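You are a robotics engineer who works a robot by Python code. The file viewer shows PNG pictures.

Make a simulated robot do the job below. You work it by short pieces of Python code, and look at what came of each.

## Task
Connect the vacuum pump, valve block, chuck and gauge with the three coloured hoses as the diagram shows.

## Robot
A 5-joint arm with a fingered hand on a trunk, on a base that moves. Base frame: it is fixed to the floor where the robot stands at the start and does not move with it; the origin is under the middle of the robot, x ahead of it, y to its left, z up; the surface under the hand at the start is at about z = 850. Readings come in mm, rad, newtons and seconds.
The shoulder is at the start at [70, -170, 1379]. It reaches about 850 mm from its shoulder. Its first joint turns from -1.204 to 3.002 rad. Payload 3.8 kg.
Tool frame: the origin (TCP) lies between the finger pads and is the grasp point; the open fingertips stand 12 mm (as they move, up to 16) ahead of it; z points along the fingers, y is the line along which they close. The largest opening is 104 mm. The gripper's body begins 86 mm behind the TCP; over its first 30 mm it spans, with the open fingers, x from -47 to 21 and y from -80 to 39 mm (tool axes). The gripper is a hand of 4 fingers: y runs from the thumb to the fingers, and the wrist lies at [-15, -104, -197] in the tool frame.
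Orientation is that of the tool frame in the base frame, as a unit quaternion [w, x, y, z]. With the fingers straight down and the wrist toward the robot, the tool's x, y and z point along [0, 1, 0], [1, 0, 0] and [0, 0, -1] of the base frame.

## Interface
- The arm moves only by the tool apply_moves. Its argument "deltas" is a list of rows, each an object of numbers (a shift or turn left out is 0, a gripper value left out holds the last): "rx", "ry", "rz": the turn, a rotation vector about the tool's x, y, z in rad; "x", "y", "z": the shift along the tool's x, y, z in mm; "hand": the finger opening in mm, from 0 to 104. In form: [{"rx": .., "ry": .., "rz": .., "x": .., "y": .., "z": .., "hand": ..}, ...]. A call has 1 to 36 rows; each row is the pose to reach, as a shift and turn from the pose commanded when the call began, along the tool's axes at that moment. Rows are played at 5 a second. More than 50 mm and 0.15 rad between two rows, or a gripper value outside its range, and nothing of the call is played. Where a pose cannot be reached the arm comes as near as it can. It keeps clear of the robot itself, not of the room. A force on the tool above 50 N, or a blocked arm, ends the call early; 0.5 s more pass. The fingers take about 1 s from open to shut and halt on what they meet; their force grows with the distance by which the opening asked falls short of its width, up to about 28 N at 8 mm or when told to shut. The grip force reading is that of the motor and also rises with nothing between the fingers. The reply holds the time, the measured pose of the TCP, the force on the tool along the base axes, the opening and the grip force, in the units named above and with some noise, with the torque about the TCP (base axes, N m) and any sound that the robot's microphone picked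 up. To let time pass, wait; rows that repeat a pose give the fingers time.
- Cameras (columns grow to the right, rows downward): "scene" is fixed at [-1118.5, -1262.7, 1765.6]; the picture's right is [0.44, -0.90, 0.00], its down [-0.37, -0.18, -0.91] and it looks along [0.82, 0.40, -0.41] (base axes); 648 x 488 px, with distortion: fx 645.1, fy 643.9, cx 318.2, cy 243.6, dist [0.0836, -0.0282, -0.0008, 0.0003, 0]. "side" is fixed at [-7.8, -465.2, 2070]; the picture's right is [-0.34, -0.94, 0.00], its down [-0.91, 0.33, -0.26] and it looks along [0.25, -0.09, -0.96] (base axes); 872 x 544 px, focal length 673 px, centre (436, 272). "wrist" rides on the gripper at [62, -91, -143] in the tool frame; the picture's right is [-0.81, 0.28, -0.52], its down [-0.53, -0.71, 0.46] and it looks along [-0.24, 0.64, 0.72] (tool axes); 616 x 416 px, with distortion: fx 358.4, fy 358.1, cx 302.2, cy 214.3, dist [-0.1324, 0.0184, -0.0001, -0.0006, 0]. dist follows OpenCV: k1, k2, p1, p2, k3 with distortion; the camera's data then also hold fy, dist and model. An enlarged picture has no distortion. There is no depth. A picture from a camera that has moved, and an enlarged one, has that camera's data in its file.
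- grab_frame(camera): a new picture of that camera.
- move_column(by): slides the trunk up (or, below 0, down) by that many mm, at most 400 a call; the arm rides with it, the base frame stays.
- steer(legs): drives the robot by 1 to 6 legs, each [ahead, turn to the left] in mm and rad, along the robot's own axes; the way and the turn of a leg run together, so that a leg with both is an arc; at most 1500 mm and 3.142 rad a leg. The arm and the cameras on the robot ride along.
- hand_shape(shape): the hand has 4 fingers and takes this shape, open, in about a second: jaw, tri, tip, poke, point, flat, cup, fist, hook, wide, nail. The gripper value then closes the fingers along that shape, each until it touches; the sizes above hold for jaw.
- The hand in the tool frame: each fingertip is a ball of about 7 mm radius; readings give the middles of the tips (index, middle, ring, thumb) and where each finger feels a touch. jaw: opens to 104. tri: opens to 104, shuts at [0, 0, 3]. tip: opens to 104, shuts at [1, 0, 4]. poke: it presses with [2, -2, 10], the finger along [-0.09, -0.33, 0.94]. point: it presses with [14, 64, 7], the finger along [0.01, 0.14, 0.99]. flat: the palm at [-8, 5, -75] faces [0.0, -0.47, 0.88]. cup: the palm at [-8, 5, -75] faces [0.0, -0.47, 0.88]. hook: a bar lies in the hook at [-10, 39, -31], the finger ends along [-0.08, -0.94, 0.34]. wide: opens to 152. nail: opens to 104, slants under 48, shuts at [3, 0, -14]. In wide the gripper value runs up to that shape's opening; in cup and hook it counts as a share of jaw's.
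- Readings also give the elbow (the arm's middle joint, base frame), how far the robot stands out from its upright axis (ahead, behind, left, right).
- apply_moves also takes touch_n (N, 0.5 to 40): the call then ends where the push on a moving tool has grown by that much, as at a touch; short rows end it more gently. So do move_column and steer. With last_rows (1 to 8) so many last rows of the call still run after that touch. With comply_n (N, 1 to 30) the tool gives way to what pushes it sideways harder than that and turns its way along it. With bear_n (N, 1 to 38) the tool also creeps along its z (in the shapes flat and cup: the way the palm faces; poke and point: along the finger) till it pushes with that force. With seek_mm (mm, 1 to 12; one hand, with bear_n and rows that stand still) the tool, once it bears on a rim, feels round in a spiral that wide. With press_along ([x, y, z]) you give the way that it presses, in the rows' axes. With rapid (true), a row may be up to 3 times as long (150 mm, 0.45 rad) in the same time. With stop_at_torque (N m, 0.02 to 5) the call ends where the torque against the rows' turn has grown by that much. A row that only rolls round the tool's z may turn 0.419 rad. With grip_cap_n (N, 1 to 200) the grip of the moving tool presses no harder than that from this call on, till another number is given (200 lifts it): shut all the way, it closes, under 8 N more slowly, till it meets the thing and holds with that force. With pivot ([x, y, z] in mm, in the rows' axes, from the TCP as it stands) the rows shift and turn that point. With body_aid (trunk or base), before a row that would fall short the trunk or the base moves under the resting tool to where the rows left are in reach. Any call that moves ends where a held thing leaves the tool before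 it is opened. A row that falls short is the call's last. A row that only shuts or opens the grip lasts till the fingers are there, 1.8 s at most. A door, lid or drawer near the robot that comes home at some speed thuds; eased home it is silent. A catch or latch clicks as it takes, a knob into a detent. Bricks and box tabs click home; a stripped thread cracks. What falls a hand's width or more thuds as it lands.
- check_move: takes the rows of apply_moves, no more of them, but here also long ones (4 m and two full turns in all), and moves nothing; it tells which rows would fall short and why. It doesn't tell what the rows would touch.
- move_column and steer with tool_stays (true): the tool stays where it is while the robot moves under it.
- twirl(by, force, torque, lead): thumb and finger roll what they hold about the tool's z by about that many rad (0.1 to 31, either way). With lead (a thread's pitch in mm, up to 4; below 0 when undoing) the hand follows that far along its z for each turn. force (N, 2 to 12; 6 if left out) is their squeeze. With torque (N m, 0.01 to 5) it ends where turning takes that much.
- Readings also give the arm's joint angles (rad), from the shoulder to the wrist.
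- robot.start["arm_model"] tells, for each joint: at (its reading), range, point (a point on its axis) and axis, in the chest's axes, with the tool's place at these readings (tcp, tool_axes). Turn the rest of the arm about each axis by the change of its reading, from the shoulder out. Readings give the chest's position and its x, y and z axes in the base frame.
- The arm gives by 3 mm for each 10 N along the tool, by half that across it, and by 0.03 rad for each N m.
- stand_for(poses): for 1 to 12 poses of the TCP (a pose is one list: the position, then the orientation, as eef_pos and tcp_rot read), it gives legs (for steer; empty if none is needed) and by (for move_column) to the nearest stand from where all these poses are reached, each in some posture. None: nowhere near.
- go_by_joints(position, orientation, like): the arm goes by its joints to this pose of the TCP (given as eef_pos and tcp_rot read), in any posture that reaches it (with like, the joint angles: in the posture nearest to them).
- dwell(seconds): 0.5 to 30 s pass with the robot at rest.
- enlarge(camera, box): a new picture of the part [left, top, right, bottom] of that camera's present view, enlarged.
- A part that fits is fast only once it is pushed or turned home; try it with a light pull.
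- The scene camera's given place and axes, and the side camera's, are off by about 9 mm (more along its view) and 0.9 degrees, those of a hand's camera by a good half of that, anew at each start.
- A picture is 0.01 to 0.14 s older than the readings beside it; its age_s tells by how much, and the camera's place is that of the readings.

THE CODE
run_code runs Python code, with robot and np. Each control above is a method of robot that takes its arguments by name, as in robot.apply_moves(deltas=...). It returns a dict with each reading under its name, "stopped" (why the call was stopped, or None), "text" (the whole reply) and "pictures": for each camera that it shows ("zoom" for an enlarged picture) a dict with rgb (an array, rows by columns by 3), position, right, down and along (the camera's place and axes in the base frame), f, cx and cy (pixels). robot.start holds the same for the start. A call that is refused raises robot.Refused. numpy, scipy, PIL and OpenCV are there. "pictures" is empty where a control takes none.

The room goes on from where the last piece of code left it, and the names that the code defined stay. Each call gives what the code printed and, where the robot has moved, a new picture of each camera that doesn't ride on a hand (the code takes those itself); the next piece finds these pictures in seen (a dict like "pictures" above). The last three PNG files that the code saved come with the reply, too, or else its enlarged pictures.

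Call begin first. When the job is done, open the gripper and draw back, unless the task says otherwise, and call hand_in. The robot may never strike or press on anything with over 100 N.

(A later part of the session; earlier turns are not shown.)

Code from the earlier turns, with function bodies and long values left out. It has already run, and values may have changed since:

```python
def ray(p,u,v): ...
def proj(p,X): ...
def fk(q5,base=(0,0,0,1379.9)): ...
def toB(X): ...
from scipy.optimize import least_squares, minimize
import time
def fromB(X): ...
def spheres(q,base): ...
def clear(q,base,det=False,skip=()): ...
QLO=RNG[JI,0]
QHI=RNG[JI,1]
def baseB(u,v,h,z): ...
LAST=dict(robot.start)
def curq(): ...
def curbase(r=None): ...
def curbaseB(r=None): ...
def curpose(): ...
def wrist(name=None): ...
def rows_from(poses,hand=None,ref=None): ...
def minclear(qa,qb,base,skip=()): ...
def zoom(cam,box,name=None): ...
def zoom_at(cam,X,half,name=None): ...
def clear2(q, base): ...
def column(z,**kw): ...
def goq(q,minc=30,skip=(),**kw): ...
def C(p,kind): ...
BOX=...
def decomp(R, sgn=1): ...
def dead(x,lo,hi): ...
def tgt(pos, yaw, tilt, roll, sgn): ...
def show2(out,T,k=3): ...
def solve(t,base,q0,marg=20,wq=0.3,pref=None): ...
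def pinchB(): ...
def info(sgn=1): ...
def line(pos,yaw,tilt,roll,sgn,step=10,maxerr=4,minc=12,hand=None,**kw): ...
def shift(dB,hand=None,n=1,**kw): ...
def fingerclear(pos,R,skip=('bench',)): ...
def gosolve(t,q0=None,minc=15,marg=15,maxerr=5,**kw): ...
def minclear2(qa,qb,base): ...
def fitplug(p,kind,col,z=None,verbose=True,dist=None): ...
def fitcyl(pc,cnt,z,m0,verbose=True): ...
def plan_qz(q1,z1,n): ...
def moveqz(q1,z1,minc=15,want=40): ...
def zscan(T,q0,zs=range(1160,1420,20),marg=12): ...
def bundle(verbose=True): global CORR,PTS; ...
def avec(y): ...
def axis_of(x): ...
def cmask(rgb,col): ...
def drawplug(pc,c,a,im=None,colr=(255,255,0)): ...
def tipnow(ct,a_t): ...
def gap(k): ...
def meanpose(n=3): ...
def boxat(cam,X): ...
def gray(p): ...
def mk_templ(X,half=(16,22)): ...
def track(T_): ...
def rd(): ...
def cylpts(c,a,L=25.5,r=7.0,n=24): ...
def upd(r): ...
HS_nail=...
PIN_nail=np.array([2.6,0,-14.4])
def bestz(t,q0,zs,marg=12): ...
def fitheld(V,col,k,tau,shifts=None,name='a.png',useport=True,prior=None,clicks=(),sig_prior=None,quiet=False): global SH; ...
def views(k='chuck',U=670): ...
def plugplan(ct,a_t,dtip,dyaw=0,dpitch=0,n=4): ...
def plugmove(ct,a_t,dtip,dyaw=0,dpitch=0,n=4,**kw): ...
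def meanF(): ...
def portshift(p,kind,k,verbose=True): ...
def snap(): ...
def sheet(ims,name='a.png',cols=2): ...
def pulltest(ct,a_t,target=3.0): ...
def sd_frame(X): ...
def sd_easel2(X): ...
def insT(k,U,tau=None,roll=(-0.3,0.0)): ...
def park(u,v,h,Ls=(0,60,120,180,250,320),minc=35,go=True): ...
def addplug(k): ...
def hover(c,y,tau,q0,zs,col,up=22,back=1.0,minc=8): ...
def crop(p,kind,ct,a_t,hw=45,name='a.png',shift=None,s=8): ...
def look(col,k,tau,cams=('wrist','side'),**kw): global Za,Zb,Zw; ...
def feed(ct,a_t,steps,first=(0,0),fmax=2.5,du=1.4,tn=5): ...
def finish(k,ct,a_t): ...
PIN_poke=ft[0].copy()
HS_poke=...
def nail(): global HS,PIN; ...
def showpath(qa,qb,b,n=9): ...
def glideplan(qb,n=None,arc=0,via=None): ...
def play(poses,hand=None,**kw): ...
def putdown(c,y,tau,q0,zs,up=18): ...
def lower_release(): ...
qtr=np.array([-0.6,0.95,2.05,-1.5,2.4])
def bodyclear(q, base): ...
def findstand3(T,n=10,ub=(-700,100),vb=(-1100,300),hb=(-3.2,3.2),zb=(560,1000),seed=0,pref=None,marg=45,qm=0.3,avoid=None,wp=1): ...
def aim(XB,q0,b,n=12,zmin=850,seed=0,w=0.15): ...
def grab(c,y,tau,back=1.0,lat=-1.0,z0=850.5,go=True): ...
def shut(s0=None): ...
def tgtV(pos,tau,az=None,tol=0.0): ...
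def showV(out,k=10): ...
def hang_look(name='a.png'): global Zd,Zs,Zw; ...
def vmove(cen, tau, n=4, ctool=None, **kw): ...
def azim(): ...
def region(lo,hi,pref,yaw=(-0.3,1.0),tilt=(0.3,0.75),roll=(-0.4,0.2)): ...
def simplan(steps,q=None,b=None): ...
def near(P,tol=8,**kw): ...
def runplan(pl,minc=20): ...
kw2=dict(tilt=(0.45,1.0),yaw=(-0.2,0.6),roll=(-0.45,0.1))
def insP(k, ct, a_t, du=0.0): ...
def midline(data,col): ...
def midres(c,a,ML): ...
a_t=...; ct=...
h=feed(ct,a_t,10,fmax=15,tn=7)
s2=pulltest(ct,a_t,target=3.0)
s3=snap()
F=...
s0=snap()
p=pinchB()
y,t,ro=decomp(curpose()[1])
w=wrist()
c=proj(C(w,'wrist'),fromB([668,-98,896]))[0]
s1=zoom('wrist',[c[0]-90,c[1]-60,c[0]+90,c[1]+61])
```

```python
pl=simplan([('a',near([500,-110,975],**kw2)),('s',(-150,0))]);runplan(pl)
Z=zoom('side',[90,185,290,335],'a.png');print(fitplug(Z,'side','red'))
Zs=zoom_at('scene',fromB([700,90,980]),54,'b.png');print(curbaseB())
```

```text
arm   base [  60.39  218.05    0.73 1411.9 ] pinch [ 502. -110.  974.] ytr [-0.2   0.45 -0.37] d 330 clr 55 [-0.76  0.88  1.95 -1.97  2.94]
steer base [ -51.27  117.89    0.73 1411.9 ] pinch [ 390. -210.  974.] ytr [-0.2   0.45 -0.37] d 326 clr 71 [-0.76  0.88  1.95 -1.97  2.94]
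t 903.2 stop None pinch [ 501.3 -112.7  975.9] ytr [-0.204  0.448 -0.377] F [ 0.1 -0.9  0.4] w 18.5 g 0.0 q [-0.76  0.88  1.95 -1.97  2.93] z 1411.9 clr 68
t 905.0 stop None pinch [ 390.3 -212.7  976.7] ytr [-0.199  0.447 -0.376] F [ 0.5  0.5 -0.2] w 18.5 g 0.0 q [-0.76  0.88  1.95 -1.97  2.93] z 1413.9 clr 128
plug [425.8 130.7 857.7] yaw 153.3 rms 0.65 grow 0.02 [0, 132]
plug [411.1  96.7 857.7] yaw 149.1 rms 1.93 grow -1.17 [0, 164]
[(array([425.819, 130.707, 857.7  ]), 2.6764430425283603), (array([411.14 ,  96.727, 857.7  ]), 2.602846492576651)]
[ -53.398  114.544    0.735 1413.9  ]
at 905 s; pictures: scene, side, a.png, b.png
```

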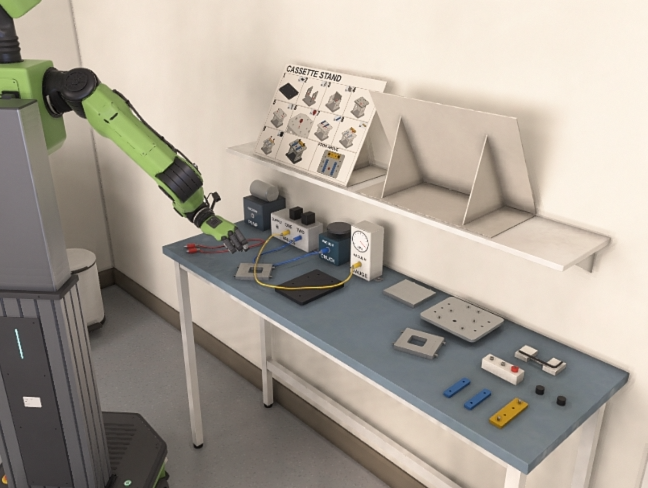

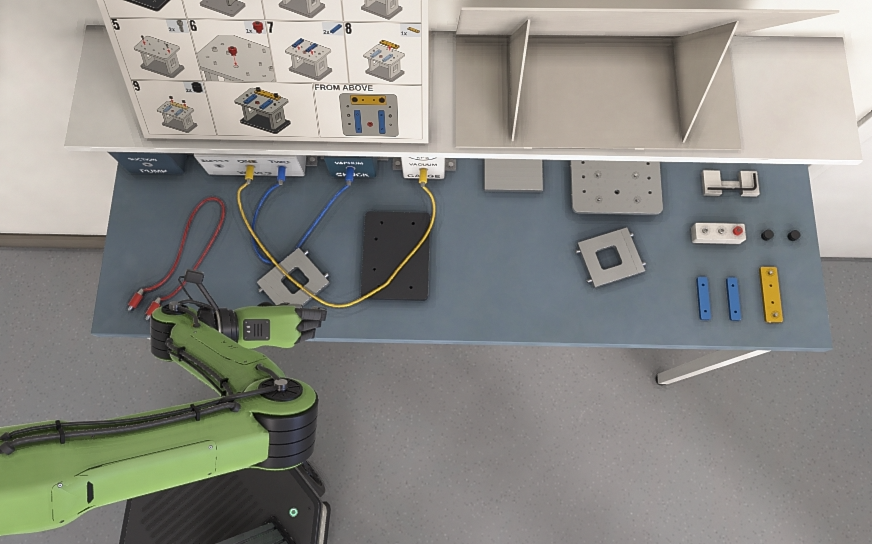

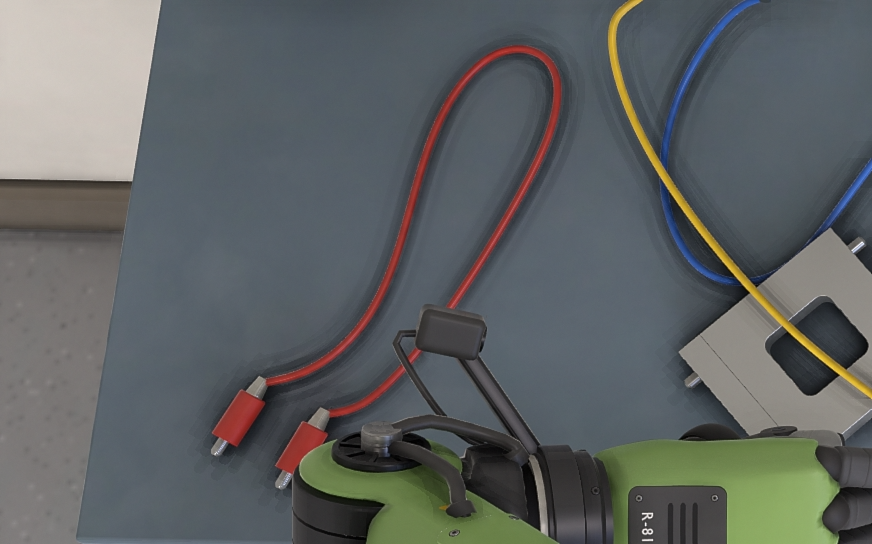

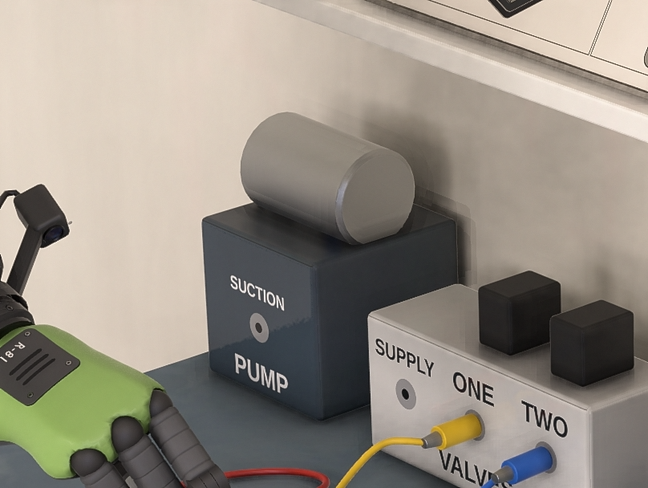

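```python
pc=C(Zs,'scene')
def onplane(p,uv,ax,val):
    o,d=ray(p,*uv);o=toB(o);d=toB(d);return o+d*(val-o[ax])/d[ax]
FL=onplane(pc,(203,219),0,681);FR=onplane(pc,(318,266),0,681);print(FL.round(0),FR.round(0));BR=onplane(pc,(457,222),1,FR[1]);print(BR.round(0))
um=(681+BR[0])/2;cm_=onplane(pc,(379,196),0,um);print('cap centre',cm_.round(0))
for uv in [(382,149),(337,205),(414,180),(365,244)]: print(onplane(pc,uv,1,cm_[1]).round(0))
print('far end',onplane(pc,(285,112),0,um).round(0))
P1=np.array([425.8,130.7]);P2=np.array([409.5,95.0]);yR=np.radians(152)
T=[tgt([P2[0],P2[1],858],yR,0.5,0,1)]
t0=time.time();out=findstand3(T,n=16,ub=(-400,90),vb=(-300,650),hb=(0,2.6),pref=np.array([0,200,1.0]),zb=(1150,1440),marg=45);print(time.time()-t0)
showV(out)
```

```text
[681. 176. 951.] [681.  66. 952.]
[785.  66. 952.]
cap centre [733.  73. 980.]
[ 737.   73. 1008.]
[702.  73. 982.]
[760.  73. 983.]
[722.  73. 953.]
far end [ 733.  160. 1009.]
14.593505144119263
0.481 [-104.85  109.09    0.68] [  -0.85    1.83    1.78    0.45    1.84 1193.52] az 2.65 clr -2 600 elbow [ 328. -181. 1229.]
0.483 [-171.58  141.45    0.71] [  -0.84    1.83    1.49    0.72    1.86 1173.4 ] az 2.65 clr -2 624 elbow [ 269. -136. 1210.]
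0.483 [-123.57   14.88    0.91] [  -0.86    1.7     1.73    0.35    1.88 1221.32] az 2.65 clr -2 605 elbow [ 350. -201. 1227.]
0.486 [-87.48 -57.97   1.05] [  -0.86    1.59    1.84    0.14    1.89 1241.76] az 2.65 clr -2 598 elbow [ 402. -227. 1224.]
0.487 [-236.55   54.72    1.03] [  -0.86    1.61    1.19    0.81    1.89 1211.  ] az 2.65 clr -2 650 elbow [ 251. -122. 1198.]
0.489 [-185.44   35.23    1.47] [  -0.86    1.01    0.8     0.92    1.62 1364.86] az 2.65 clr -2 627 elbow [ 264.  -57. 1225.]
0.491 [-263.12   36.28    1.28] [  -0.87    1.36    0.84    1.      1.83 1252.98] az 2.65 clr -2 663 elbow [ 227.  -72. 1184.]
0.496 [  76.86 -101.41    1.57] [  -0.86    0.62    1.63    0.04    1.3  1436.35] az 2.65 clr -2 573 elbow [ 443. -223. 1234.]
0.498 [  66.35 -140.13    1.54] [  -0.86    0.77    1.8    -0.11    1.43 1389.92] az 2.65 clr -2 576 elbow [ 469. -249. 1209.]
0.51 [  65.01 -223.21    1.72] [  -0.71    0.69    1.55   -0.06    1.48 1433.25] az 2.65 clr -2 583 elbow [ 458. -242. 1216.]
at 905 s; pictures: none, as the robot has not moved
```

```python
BOX['motor']=([702,70,950],[765,168,1011]);BOX['pump']=([681,64,850],[786,178,954])
T=[tgt([P2[0],P2[1],858],yR,0.5,0,1),insT('supply',666,0.48,(-0.25,0.08)),insT('supply',635,0.48,(-0.25,0.08))]
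def findstand4(T,x0s,ub=(-400,90),vb=(-300,650),hb=(0,2.6),zb=(1100,1460),marg=25,qm=0.25):
    m=len(T);out=[]
    def f(x):
        o=[]
        for i,t in enumerate(T):
            q=x[3+6*i:8+6*i];b=baseB(x[0],x[1],x[2],x[8+6*i]);pp,RR,_=fk(q,b)
            o+=list(t(pp,RR)/2)+list(np.maximum(0,marg-clear2(q,b))/15)
            o+=list(3*np.maximum(0,qm-np.minimum(q-QLO,QHI-q)))+[2*max(0,0.8-q[2])]
        return np.array(o)
    lo=np.r_[ub[0],vb[0],hb[0],np.tile(np.r_[QLO,zb[0]],m)];hi=np.r_[ub[1],vb[1],hb[1],np.tile(np.r_[QHI,zb[1]],m)]
    for x0 in x0s:
        s=least_squares(f,np.clip(x0,lo+1e-3,hi-1e-3),bounds=(lo,hi),x_scale=np.r_[300,300,1,np.tile([1]*5+[300],m)],max_nfev=40);out.append((s.cost,s.x))
    out.sort(key=lambda a:a[0]);return out
qi=[-0.2,0.85,1.3,-1.35,2.5,1350]
x0s=[np.r_[s,[-0.84,1.83,1.49,0.72,1.86,1180],qi,qi] for s in ([-100,200,0.7],[0,300,0.5],[-50,150,0.9])]
out2=findstand4(T,x0s);show2(out2,T)
```

```text
0.077 [-109.084  136.639    0.933]
       [  -0.998    1.418    1.482    0.583    1.588 1302.237] clr 32 10 ytr [ 2.65  0.5  -0.  ]
       [   0.153    0.919    1.149   -1.599    2.338 1278.67 ] clr 21 13 ytr [ 0.    0.48 -0.16]
       [   0.058    0.849    1.15    -1.52     2.448 1338.551] clr 39 13 ytr [ 0.    0.48 -0.11]
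0.103 [-107.406  199.846    0.839]
       [  -1.024    1.463    1.414    0.703    1.548 1293.391] clr 32 10 ytr [ 2.65  0.5  -0.  ]
       [   0.16     0.931    1.155   -1.536    2.27  1270.516] clr 21 13 ytr [ 0.    0.48 -0.16]
       [   0.058    0.865    1.152   -1.452    2.383 1332.27 ] clr 39 13 ytr [ 0.    0.48 -0.11]
0.154 [-84.971 279.184   0.698]
       [  -1.064    1.532    1.371    0.82     1.485 1281.385] clr 32 10 ytr [ 2.65  0.5  -0.  ]
       [   0.153    0.935    1.229   -1.493    2.189 1259.074] clr 21 13 ytr [ 0.    0.48 -0.16]
       [   0.051    0.857    1.177   -1.354    2.309 1336.422] clr 38 13 ytr [ 0.    0.48 -0.09]
at 905 s; pictures: none, as the robot has not moved
```

```python
print(HS_poke,PIN_poke)
nR=np.array([np.sin(yR),-np.cos(yR)]);P1n=P1+32*nR;print(nR,P1n)
T=[tgt([P1n[0],P1n[1],858],yR,0.5,0,1),insT('supply',666,0.48,(-0.25,0.08)),insT('supply',635,0.48,(-0.25,0.08))]
out2=findstand4(T,[np.r_[s,[-1,1.42,1.48,0.58,1.59,1300],qi,qi] for s in ([-100,150,0.9],[-60,150,0.95],[-80,220,0.85])]);show2(out2,T)
```

```text
[[   2.2    3.8    4.6    7.5]
 [   4.    12.   -18.     9. ]
 [   6.    28.   -42.    11. ]
 [  10.4    1.   -38.8    9. ]
 [  10.4  -14.   -48.8   12. ]
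 [   3.   -40.   -60.    18. ]
 [ -18.    22.   -48.    21. ]
 [ -18.     0.   -46.    20. ]
 [ -12.    15.   -90.    32. ]
 [ -12.   -40.  -100.    36. ]
 [ -15.   -70.  -150.    42. ]
 [  62.   -91.  -143.    23. ]
 [  30.   -95.  -150.    20. ]] [2.2 3.8 4.6]
[0.469 0.883] [440.823 158.954]
0.052 [-82.272 154.689   0.945]
       [  -0.961    1.475    1.567    0.487    1.664 1286.516] clr 32 10 ytr [ 2.65  0.5  -0.  ]
       [   0.031    0.875    1.113   -1.496    2.45  1337.864] clr 21 13 ytr [ 0.    0.48 -0.16]
       [  -0.076    0.869    1.247   -1.578    2.517 1343.881] clr 44 13 ytr [ 0.    0.48 -0.19]
0.069 [-73.314 192.508   0.895]
       [  -0.987    1.474    1.549    0.535    1.615 1290.497] clr 32 10 ytr [ 2.65  0.5  -0.  ]
       [  -0.001    0.876    1.123   -1.447    2.442 1344.595] clr 21 13 ytr [ 0.    0.48 -0.16]
       [  -0.099    0.852    1.21    -1.469    2.521 1366.087] clr 41 13 ytr [ 0.    0.48 -0.15]
0.078 [-73.736 210.084   0.885]
       [  -0.998    1.464    1.514    0.576    1.594 1293.294] clr 32 10 ytr [ 2.65  0.5  -0.  ]
       [  -0.006    0.878    1.084   -1.397    2.438 1351.173] clr 21 13 ytr [ 0.    0.48 -0.16]
       [  -0.118    0.873    1.215   -1.47     2.513 1358.804] clr 43 13 ytr [ 0.    0.48 -0.18]
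at 905 s; pictures: none, as the robot has not moved
```

```python
park(-80,165,0.93,go=False)
FD=np.array([-0.09,-0.33,0.94]);FD/=np.linalg.norm(FD)
def tgtP(pos,yaw,along=(-0.5,0.5),across=(-0.12,0.12)):
    P_=fromB(pos);a=avec(yaw);n=avec(yaw+np.pi/2)
    def f(p,R):
        d=toB(R@FD);return np.r_[p+R@PIN_poke-P_,200*dead(d@a,*along),200*dead(d@n,*across),200*max(0,d[2]+0.8)]
    f.sgn=1;return f
HS=HS_poke;PIN=PIN_poke
mid=(P1+P2)/2;print(mid)
for q0_ in ([-0.96,1.47,1.57,0.49,1.66],qtr,[-0.3,0.6,1.7,-0.8,1.8]):
  for z in (1260,1300,1340,1380,1420):
    B=baseB(-80,165,0.93,z);q,e=solve(tgtP([mid[0],mid[1],859],yR),B,np.array(q0_));p,R,_=fk(q,B);S_,r_=spheres(q,B);q2,e2=solve(tgtP([*(mid+40*nR),859],yR,across=(-0.25,0.25)),B,q)
    print(z,q.round(2),'e %.1f %.1f'%(e,e2),'finger',toB(R@FD).round(2),'lowest others',np.sort((S_[12:,2]-r_[12:]))[:2].round(0),'dq',np.abs(q2-q).max().round(2))
HS=HS_nail;PIN=PIN_nail
```

```text
park [[-180.0, 0.0], [0.0, 0.28], [201.81, 0.0], [0.0, -0.08]] clr 87
[417.65 112.85]
1260 [-0.88  1.29  1.24  1.19  1.4 ] e 0.0 0.0 finger [-0.5   0.13 -0.86] lowest others [863. 871.] dq 0.1
1300 [-0.94  1.31  1.34  0.96  1.19] e 0.0 0.0 finger [-0.31  0.03 -0.95] lowest others [874. 881.] dq 0.11
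1340 [-0.95  1.25  1.44  0.69  1.08] e 0.0 0.0 finger [-0.18 -0.04 -0.98] lowest others [880. 887.] dq 0.11
1380 [-0.91  1.1   1.51  0.41  0.97] e 0.0 0.0 finger [-0.07 -0.1  -0.99] lowest others [884. 890.] dq 0.12
1420 [-0.83  0.92  1.55  0.17  0.67] e 0.0 0.0 finger [ 0.12 -0.2  -0.97] lowest others [890. 891.] dq 0.11
1260 [-0.75  1.04  2.4  -1.75  2.31] e 0.0 0.0 finger [-0.12  0.2  -0.97] lowest others [884. 888.] dq 0.1
1300 [-0.68  0.91  2.28 -1.67  2.22] e 0.0 0.0 finger [-0.17  0.23 -0.96] lowest others [885. 887.] dq 0.08
1340 [-0.66  0.83  2.16 -1.53  2.15] e 0.0 0.0 finger [-0.23  0.26 -0.94] lowest others [886. 886.] dq 0.08
1380 [-0.64  0.76  2.03 -1.38  2.09] e 0.0 0.0 finger [-0.28  0.28 -0.92] lowest others [885. 886.] dq 0.08
1420 [-0.63  0.71  1.88 -1.15  2.01] e 0.0 0.0 finger [-0.33  0.31 -0.89] lowest others [883. 885.] dq 0.09
1260 [-0.69  1.02  2.39 -1.78  1.97] e 0.0 0.0 finger [-0.21 -0.03 -0.98] lowest others [889. 892.] dq 0.09
1300 [-0.78  1.04  2.29 -1.51  2.  ] e 0.0 0.0 finger [-0.27  0.01 -0.96] lowest others [889. 891.] dq 0.09
1340 [-0.75  0.94  2.16 -1.36  1.9 ] e 0.0 0.0 finger [-0.32  0.03 -0.95] lowest others [889. 890.] dq 0.09
1380 [-0.74  0.87  2.02 -1.13  1.82] e 0.0 0.0 finger [-0.37  0.06 -0.93] lowest others [888. 888.] dq 0.09
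1420 [-0.69  0.77  1.87 -0.98  1.78] e 0.0 0.0 finger [-0.4   0.14 -0.91] lowest others [885. 886.] dq 0.09
at 905 s; pictures: none, as the robot has not moved
```

```python
park(-80,165,0.93);info()
upd(robot.hand_shape(shape='poke'));HS=HS_poke;PIN=PIN_poke;print(LAST['fingertips'])
b=curbaseB();B=baseB(*b[:3],1380);qk,e=solve(tgtP([mid[0],mid[1],859],yR,across=(-0.05,0.05)),B,np.array([-0.91,1.1,1.51,0.41,0.97]));print(qk,e)
column(1470)
print(minclear(curq(),qk,curbase()))
r=goq(qk);print(pinchB())
column(curbase()[3]-(pinchB()[2]-885));print(pinchB(),curq())
w=wrist('a.png');print(fitplug(w,'wrist','red',dist=200));Z=zoom_at('side',fromB([420,115,860]),72.6,'b.png');print(fitplug(Z,'side','red'))
```

```text
park [[-180.0, 0.0], [0.0, 0.28], [201.81, 0.0], [0.0, -0.08]] clr 87
at [ -75.4    175.192    0.928 1414.2  ]
t 911.1 stop None pinch [421.  -62.5 974.9] ytr [-0.006  0.449 -0.376] F [ 0.8 -0.7  0.2] w 18.5 g 0.0 q [-0.76  0.88  1.95 -1.97  2.93] z 1414.2 clr 138
[[1.5, 6.7, 4.7], [-9.4, -4.0, -45.1], [-25.1, -8.5, -49.9], [11.1, 0.1, -39.0]]
[-0.92   1.098  1.481  0.509  0.781] 0.00015520407136981884
47.78388165484421
[419.092 113.436 948.883]
[418.838 112.259 887.481] [-0.92   1.101  1.482  0.508  0.782]
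plug [421.7 127.2 857.7] yaw 147.7 rms 1.91 grow -0.98 [0, 19]
plug [407.2  93.7 857.7] yaw 155.9 rms 0.45 grow 0.19 [100, 0]
[(array([421.709, 127.23 , 857.7  ]), 2.577348001804509), (array([407.168,  93.702, 857.7  ]), 2.7208097476461557)]
plug [417.7 134.2 857.7] yaw -104.8 rms 4.73 grow -21.55 [0, 0]
[(array([417.699, 134.211, 857.7  ]), -1.829786810707962)]
at 922 s; pictures: scene, side, a.png, b.png
```

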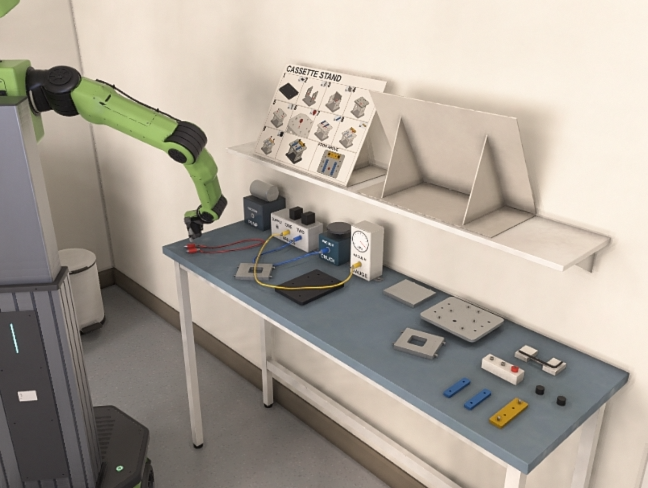

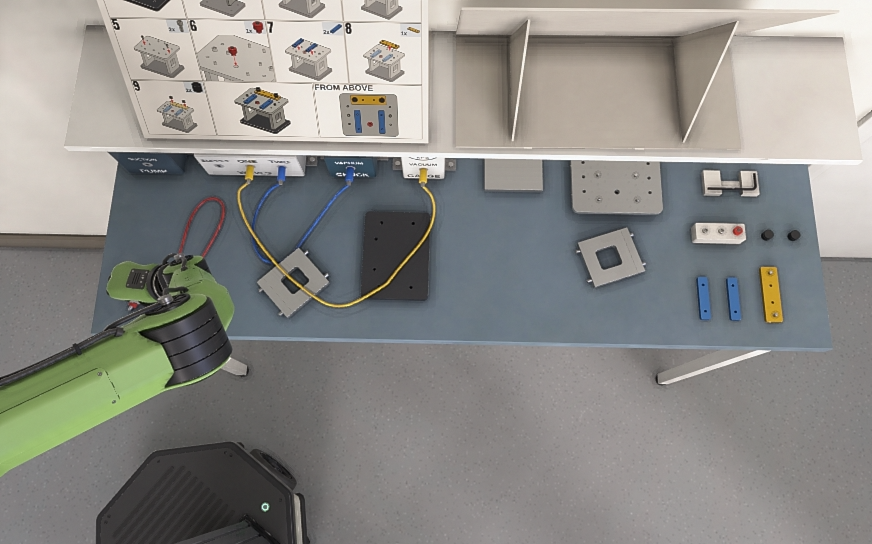

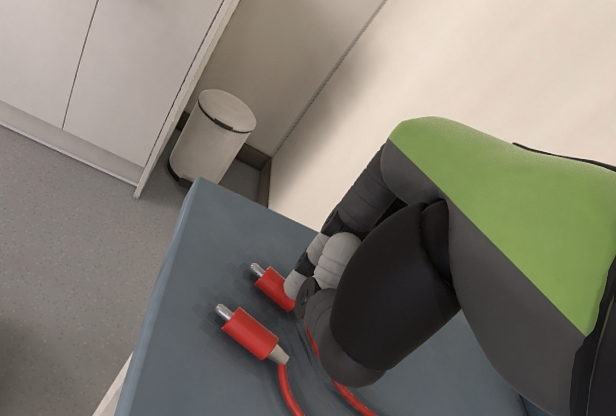

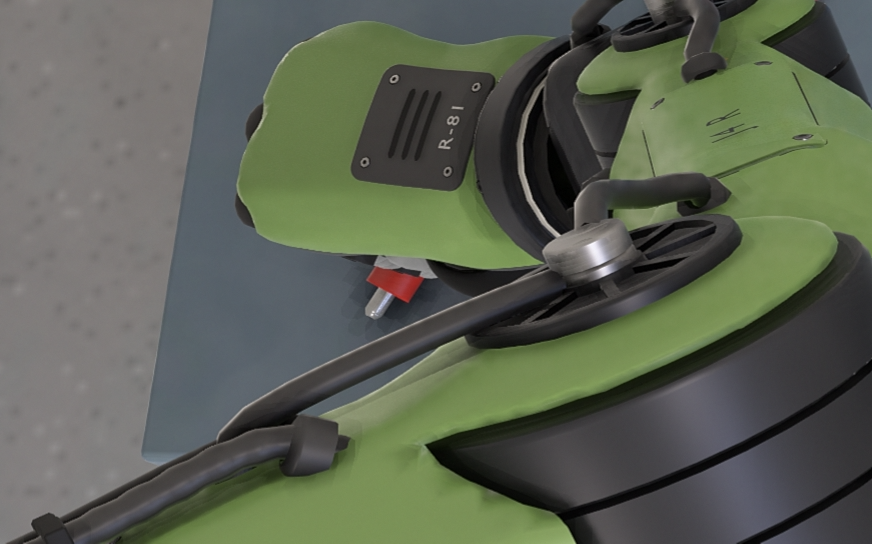

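```python
def pline(pos,yaw,step=6,**kw):
    b=curbase();q=curq();p0=pinchB();pos=np.array(pos,float);n=int(max(1,np.ceil(np.linalg.norm(pos-p0)/step)));ps=[];pm,Rm,_=fk(q,b);off=toB(pm+Rm@PIN)-p0
    for k in range(1,n+1):
        q,e=solve(tgtP(p0+off+(pos-p0)*k/n,yaw,across=(-0.15,0.15)),b,q);assert e<1;ps.append(fk(q,b)[:2])
    r=upd(robot.apply_moves(deltas=rows_from(ps,ref=(pm,Rm)),**kw));print('tip',pinchB().round(1),r['stopped'],toB(r['ft_force']).round(1),LAST['touch']);return r
pline([419.5,109.8,875],yR)
column(curbase()[3]-(pinchB()[2]-861),touch_n=3);print(pinchB(),LAST['touch']);w0=wrist()
p=pinchB();pline([*(p[:2]+22*nR),860.5],yR,step=4,touch_n=4);w1=wrist()
sheet([w0,w1])
```

```text
tip [418.8 109.8 874.1] None [1.4 0.2 1.4] None
[420.116 108.929 860.468] None
tip [429.9 129.8 859.4] None [-0.  -0.4 -0.5] None
at 926 s; pictures: scene, side, a.png
```

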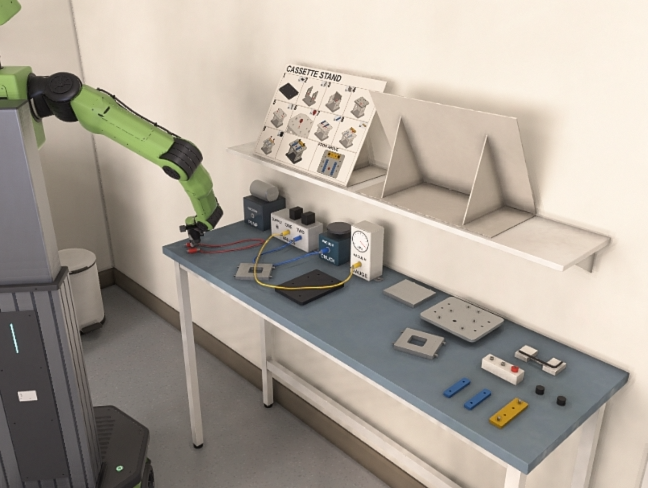

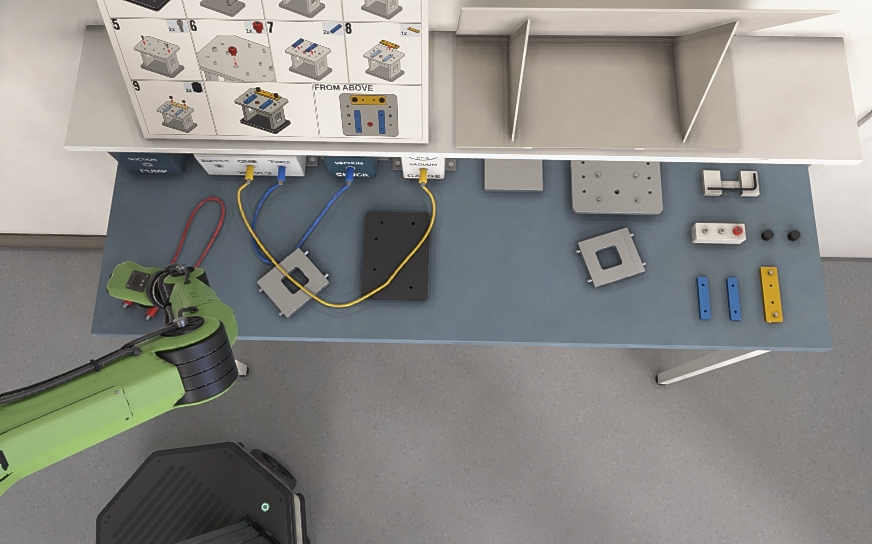

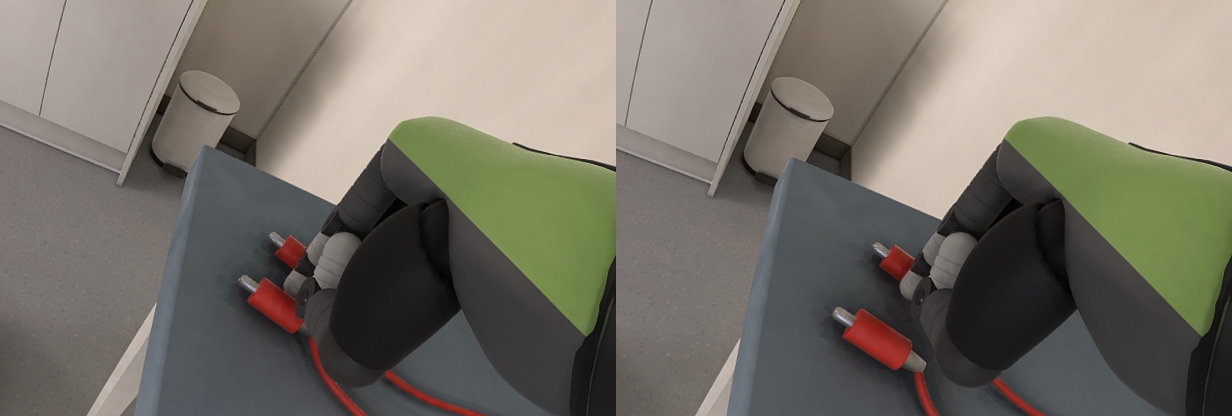

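```python
p=pinchB();pline([*(p[:2]+19*nR),860.5],yR,step=4,touch_n=4);w0=wrist()
p=pinchB();pline([*(p[:2]-5*nR),863],yR,step=4)
column(curbase()[3]+75);w1=wrist();sheet([w0,w1]);print(fitplug(w1,'wrist','red',dist=240))
```

```text
tip [438.3 146.6 862.7] None [ 0.9 -0.6 -0.5] None
tip [436.2 142.1 862.3] None [-0.1  0.1  0.3] None
plug [440.6 156.7 857.7] yaw 149.4 rms 0.44 grow 0.33 [0, 95]
plug [405.4 103.8 857.7] yaw -6.9 rms 2.25 grow -14.65 [0, 0]
[(array([440.638, 156.737, 857.7  ]), 2.6080477469098478), (array([405.366, 103.773, 857.7  ]), -0.12093156919534895)]
at 931 s; pictures: scene, side, a.png
```

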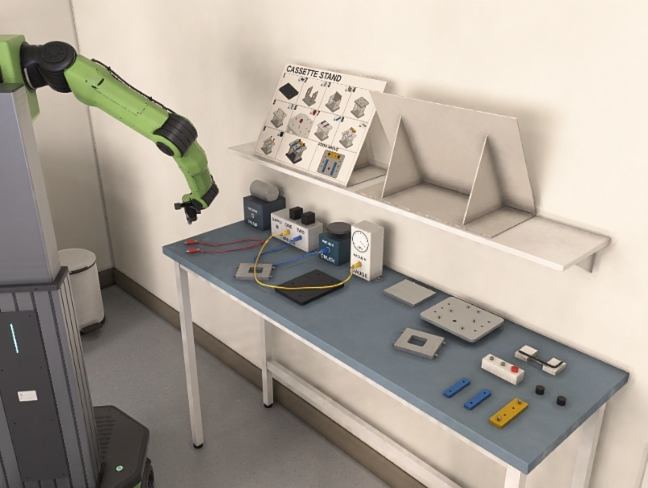

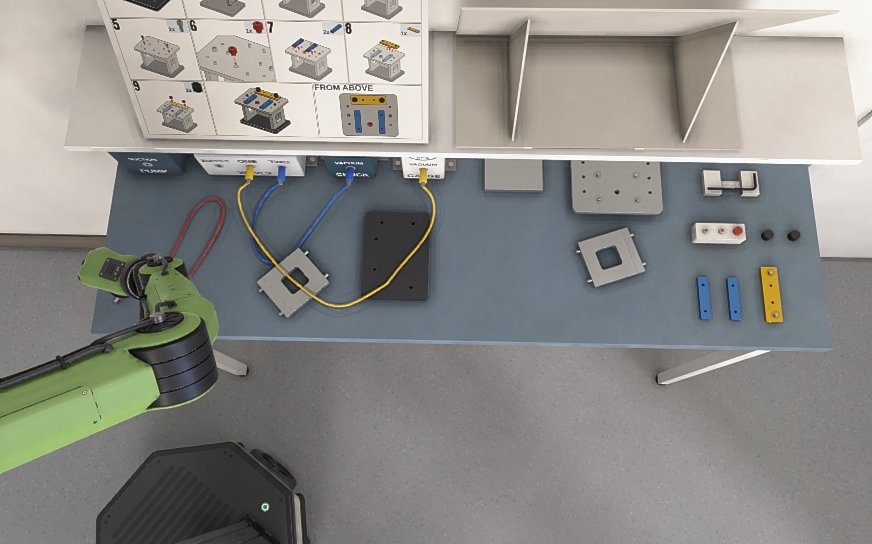

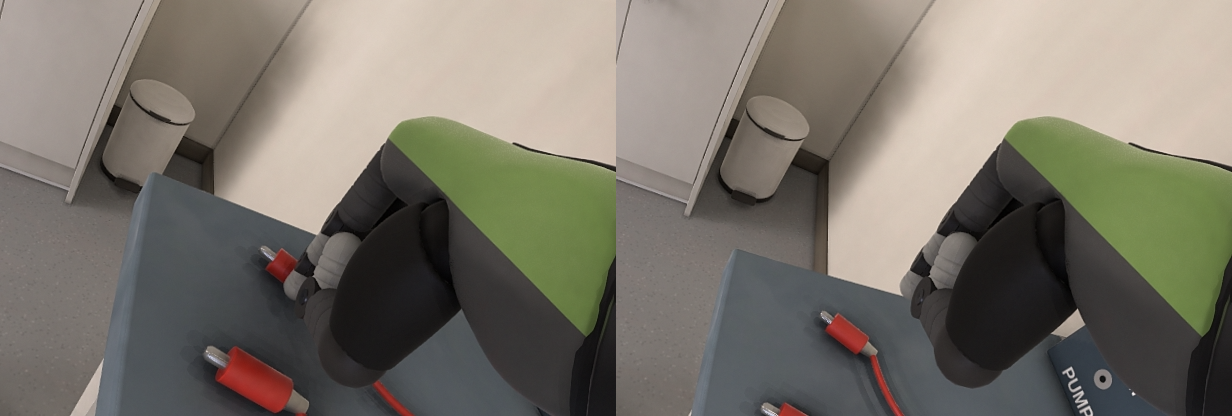

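```python
nail();c1=np.array([440.6,156.7]);y1=np.radians(149.4)
cp,f_=hover(c1,y1,0.5,[-0.96,1.47,1.57,0.49,1.66],np.arange(1250,1340,4),'red')
```

```text
25.7 [[1.3, 18.7, -13.8], [-9.7, -3.8, -47.2], [-25.5, -7.2, -56.0], [1.8, -20.6, -15.4]]
bestz 0.06 1298 [-0.971  1.428  1.556  0.481  1.637] fingers [ -2.   1.  19.  -2.  -0.  23.   7.  11.  32.  37.  74. 123. 117.]
moveqz steps 2 clr 20
t 937.9 stop None pinch [441.8 156.1 879.8] ytr [2.603 0.503 0.002] F [-0.7  0.4  0. ] w 26.6 g 0.1 q [-0.97  1.43  1.56  0.48  1.64] z 1320.3 clr 54
plug [440.  155.9 857.7] yaw 148.5 rms 0.60 grow 0.11 [0, 0]
at 938 s; pictures: scene, side, a.png
```

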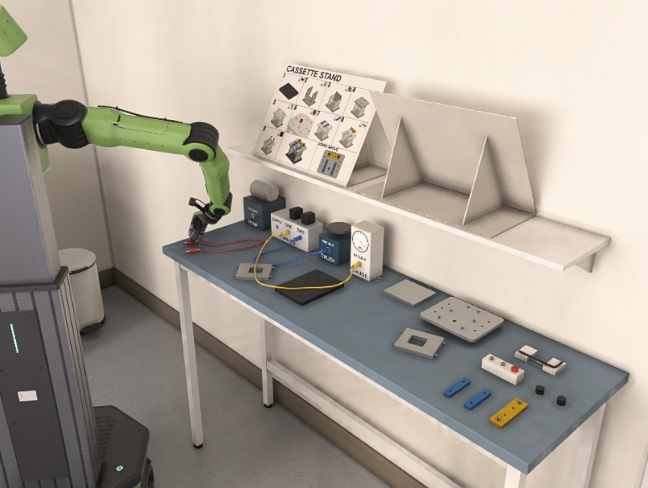

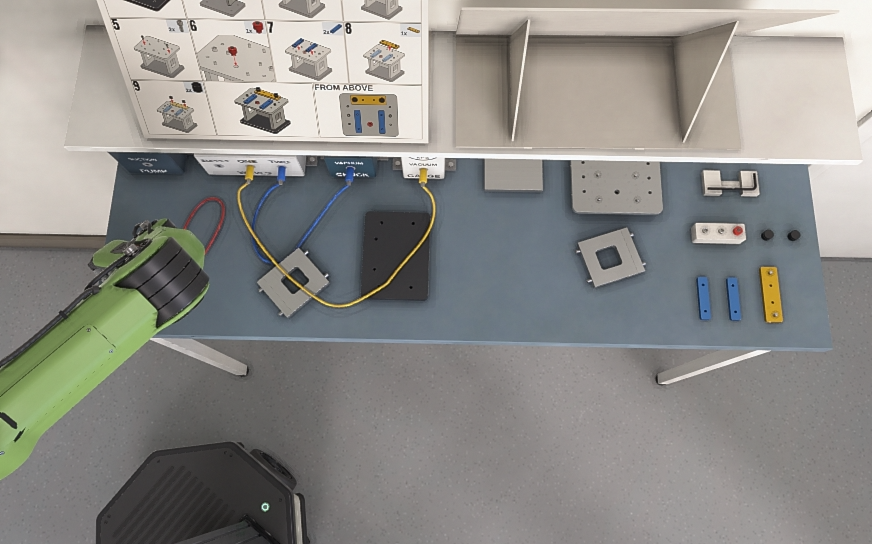

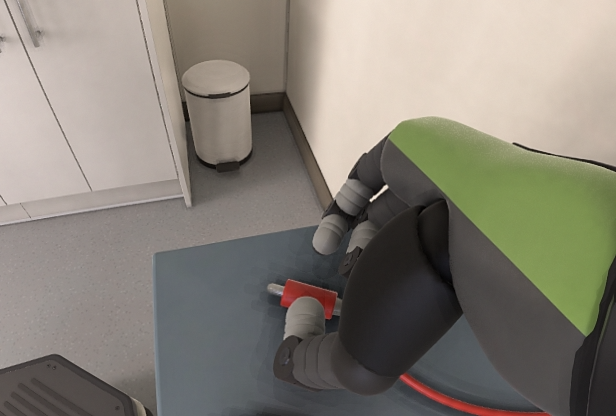

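```python
grab([440.2,156.2],np.radians(149),0.5,back=2,lat=-0.5)
```

```text
t 939.2 stop None pinch [441.2 155.7 867.2] ytr [2.603 0.503 0.002] F [-0.5 -0.5 -0.4] w 26.6 g 0.1 q [-0.97  1.43  1.56  0.48  1.64] z 1308.9 clr 43
COL STOPPED the force on the tool changed by as much as was asked; the commanded pose is now the measured one
t 940.5 stop the force on the tool changed by as much as was asked; the commanded pose is now the measured one pinch [443.4 156.5 858.4] ytr [2.604 0.502 0.004] F [0.8 0.3 1.1] w 26.6 g 0.2 q [-0.97  1.43  1.56  0.48  1.64] z 1298.6 clr 33
[None, None, None, [-2.7, -23.6, -7.0]] [[454.1 173.5 857.7]
 [433.9 138.2 859. ]]
t 942.6 stop None pinch [443.1 156.3 858.6] ytr [2.603 0.503 0.002] F [-0.7 -0.6 -0.8] w 7.5 g 10.5 q [-0.97  1.43  1.56  0.48  1.64] z 1298.9 clr 33
[[2.9, 10.4, -14.4], [-9.3, -3.9, -55.7], [-25.4, -6.1, -63.3], [2.7, -15.1, -15.0]] [[3.1, 4.6, -13.3], None, None, [1.5, -8.2, -13.7]]
t 946.5 stop None pinch [442.9 155.9 863.8] ytr [2.603 0.503 0.002] F [-0.8  0.1 -0.3] w 4.6 g 23.7 q [-0.97  1.43  1.56  0.48  1.64] z 1304.5 clr 39
[[3.3, 9.6, -13.5], [-8.8, -2.0, -58.8], [-25.2, -4.1, -66.6], [2.4, -13.4, -14.9]] [[3.7, 4.6, -12.2], None, None, [2.8, -9.1, -11.4]]
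at 947 s; pictures: scene, side, a.png
```

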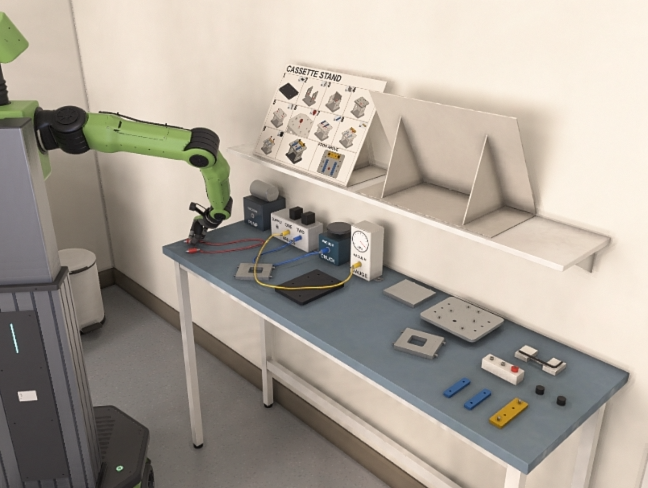

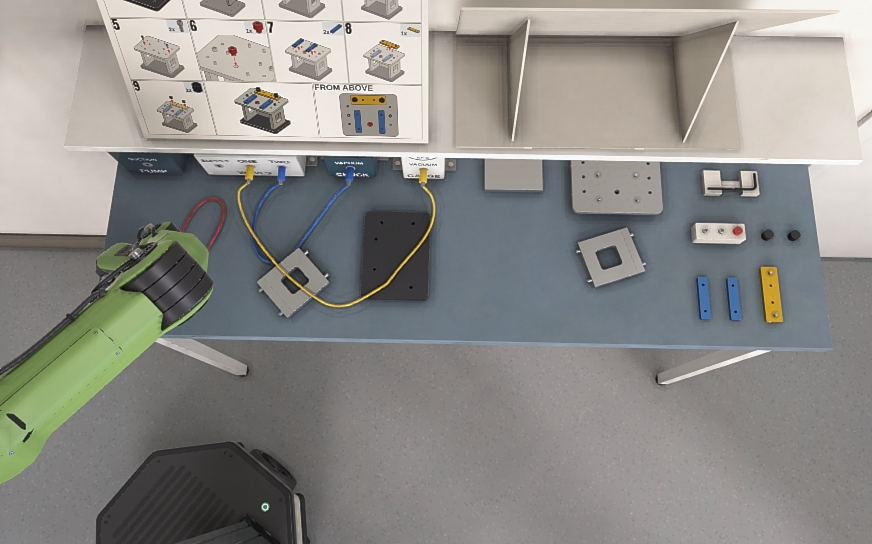

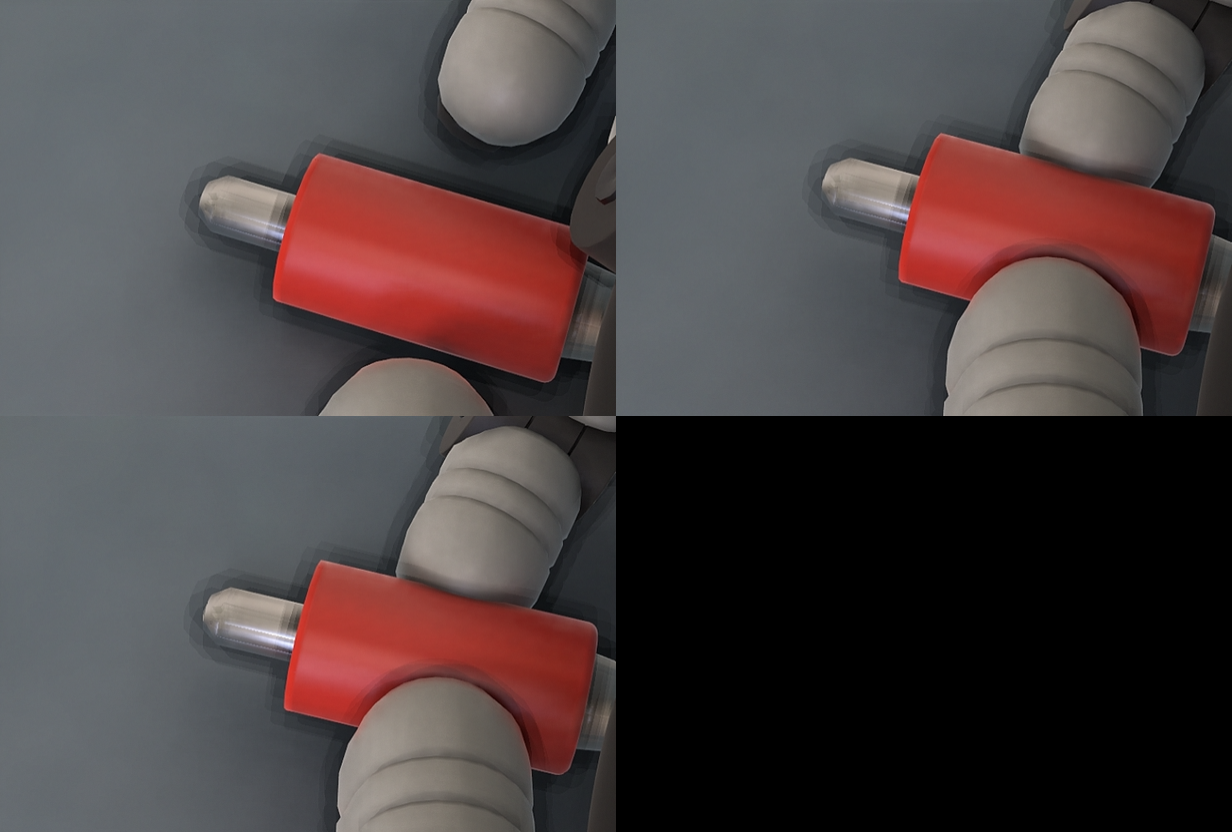

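```python
column(curbase()[3]-6,touch_n=2.5);print(meanF())
upd(robot.apply_moves(deltas=[{'hand':9.5}]*2,grip_cap_n=10))
for i in range(4):
    F=meanF();print(F.round(1),pinchB().round(1),LAST['gripper_width'],LAST['touch'])
    if F[2]>3.2: break
    upd(robot.move_column(by=-1.1))
shut()
ct,a_t,dd=look('red','supply',0.5,cams=('wrist',),useport=False,name='b.png')
```

```text
[ 0.357 -0.119 -0.18 ]
[0.7 0.2 2.2] [441.6 156.  859.1] 10.4 [[-0.4, 8.9, -9.8], None, None, [0.0, -13.7, -10.7]]
[0.8 1.  4.9] [442.  156.1 859.4] 9.4 [[-1.5, 10.7, -8.3], None, None, [2.3, -10.2, -12.9]]
t 952.5 stop None pinch [441.5 154.4 858.4] ytr [2.601 0.501 0.002] F [ 0.3 -0.1  3.6] w 6.6 g 9.8 q [-0.97  1.43  1.55  0.48  1.64] z 1298.8 clr 33
[[4.7, 9.2, -13.4], [-8.4, -3.3, -58.5], [-24.7, -3.6, -65.8], [3.4, -13.8, -14.5]] [[4.0, 4.8, -13.2], None, None, [1.9, -9.2, -14.0]]
t 956.4 stop None pinch [442.5 155.5 863.8] ytr [2.606 0.506 0.005] F [-0.  -0.5 -0.2] w 4.8 g 23.8 q [-0.97  1.43  1.56  0.48  1.64] z 1303.3 clr 38
[[4.1, 9.4, -13.1], [-9.5, -2.5, -58.1], [-24.7, -3.6, -65.8], [3.2, -13.0, -15.0]] [[3.5, 5.7, -12.2], None, None, [3.7, -8.4, -12.8]]
centre tool [  4.41  -0.94 -11.64] axis tool [ 0.925 -0.065  0.374] tau 0.384 | yaw 153.0 pitch 7.0 deg tip-port [-261.74  174.51  -30.58]
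at 957 s; pictures: scene, side, a.png, b.png
```

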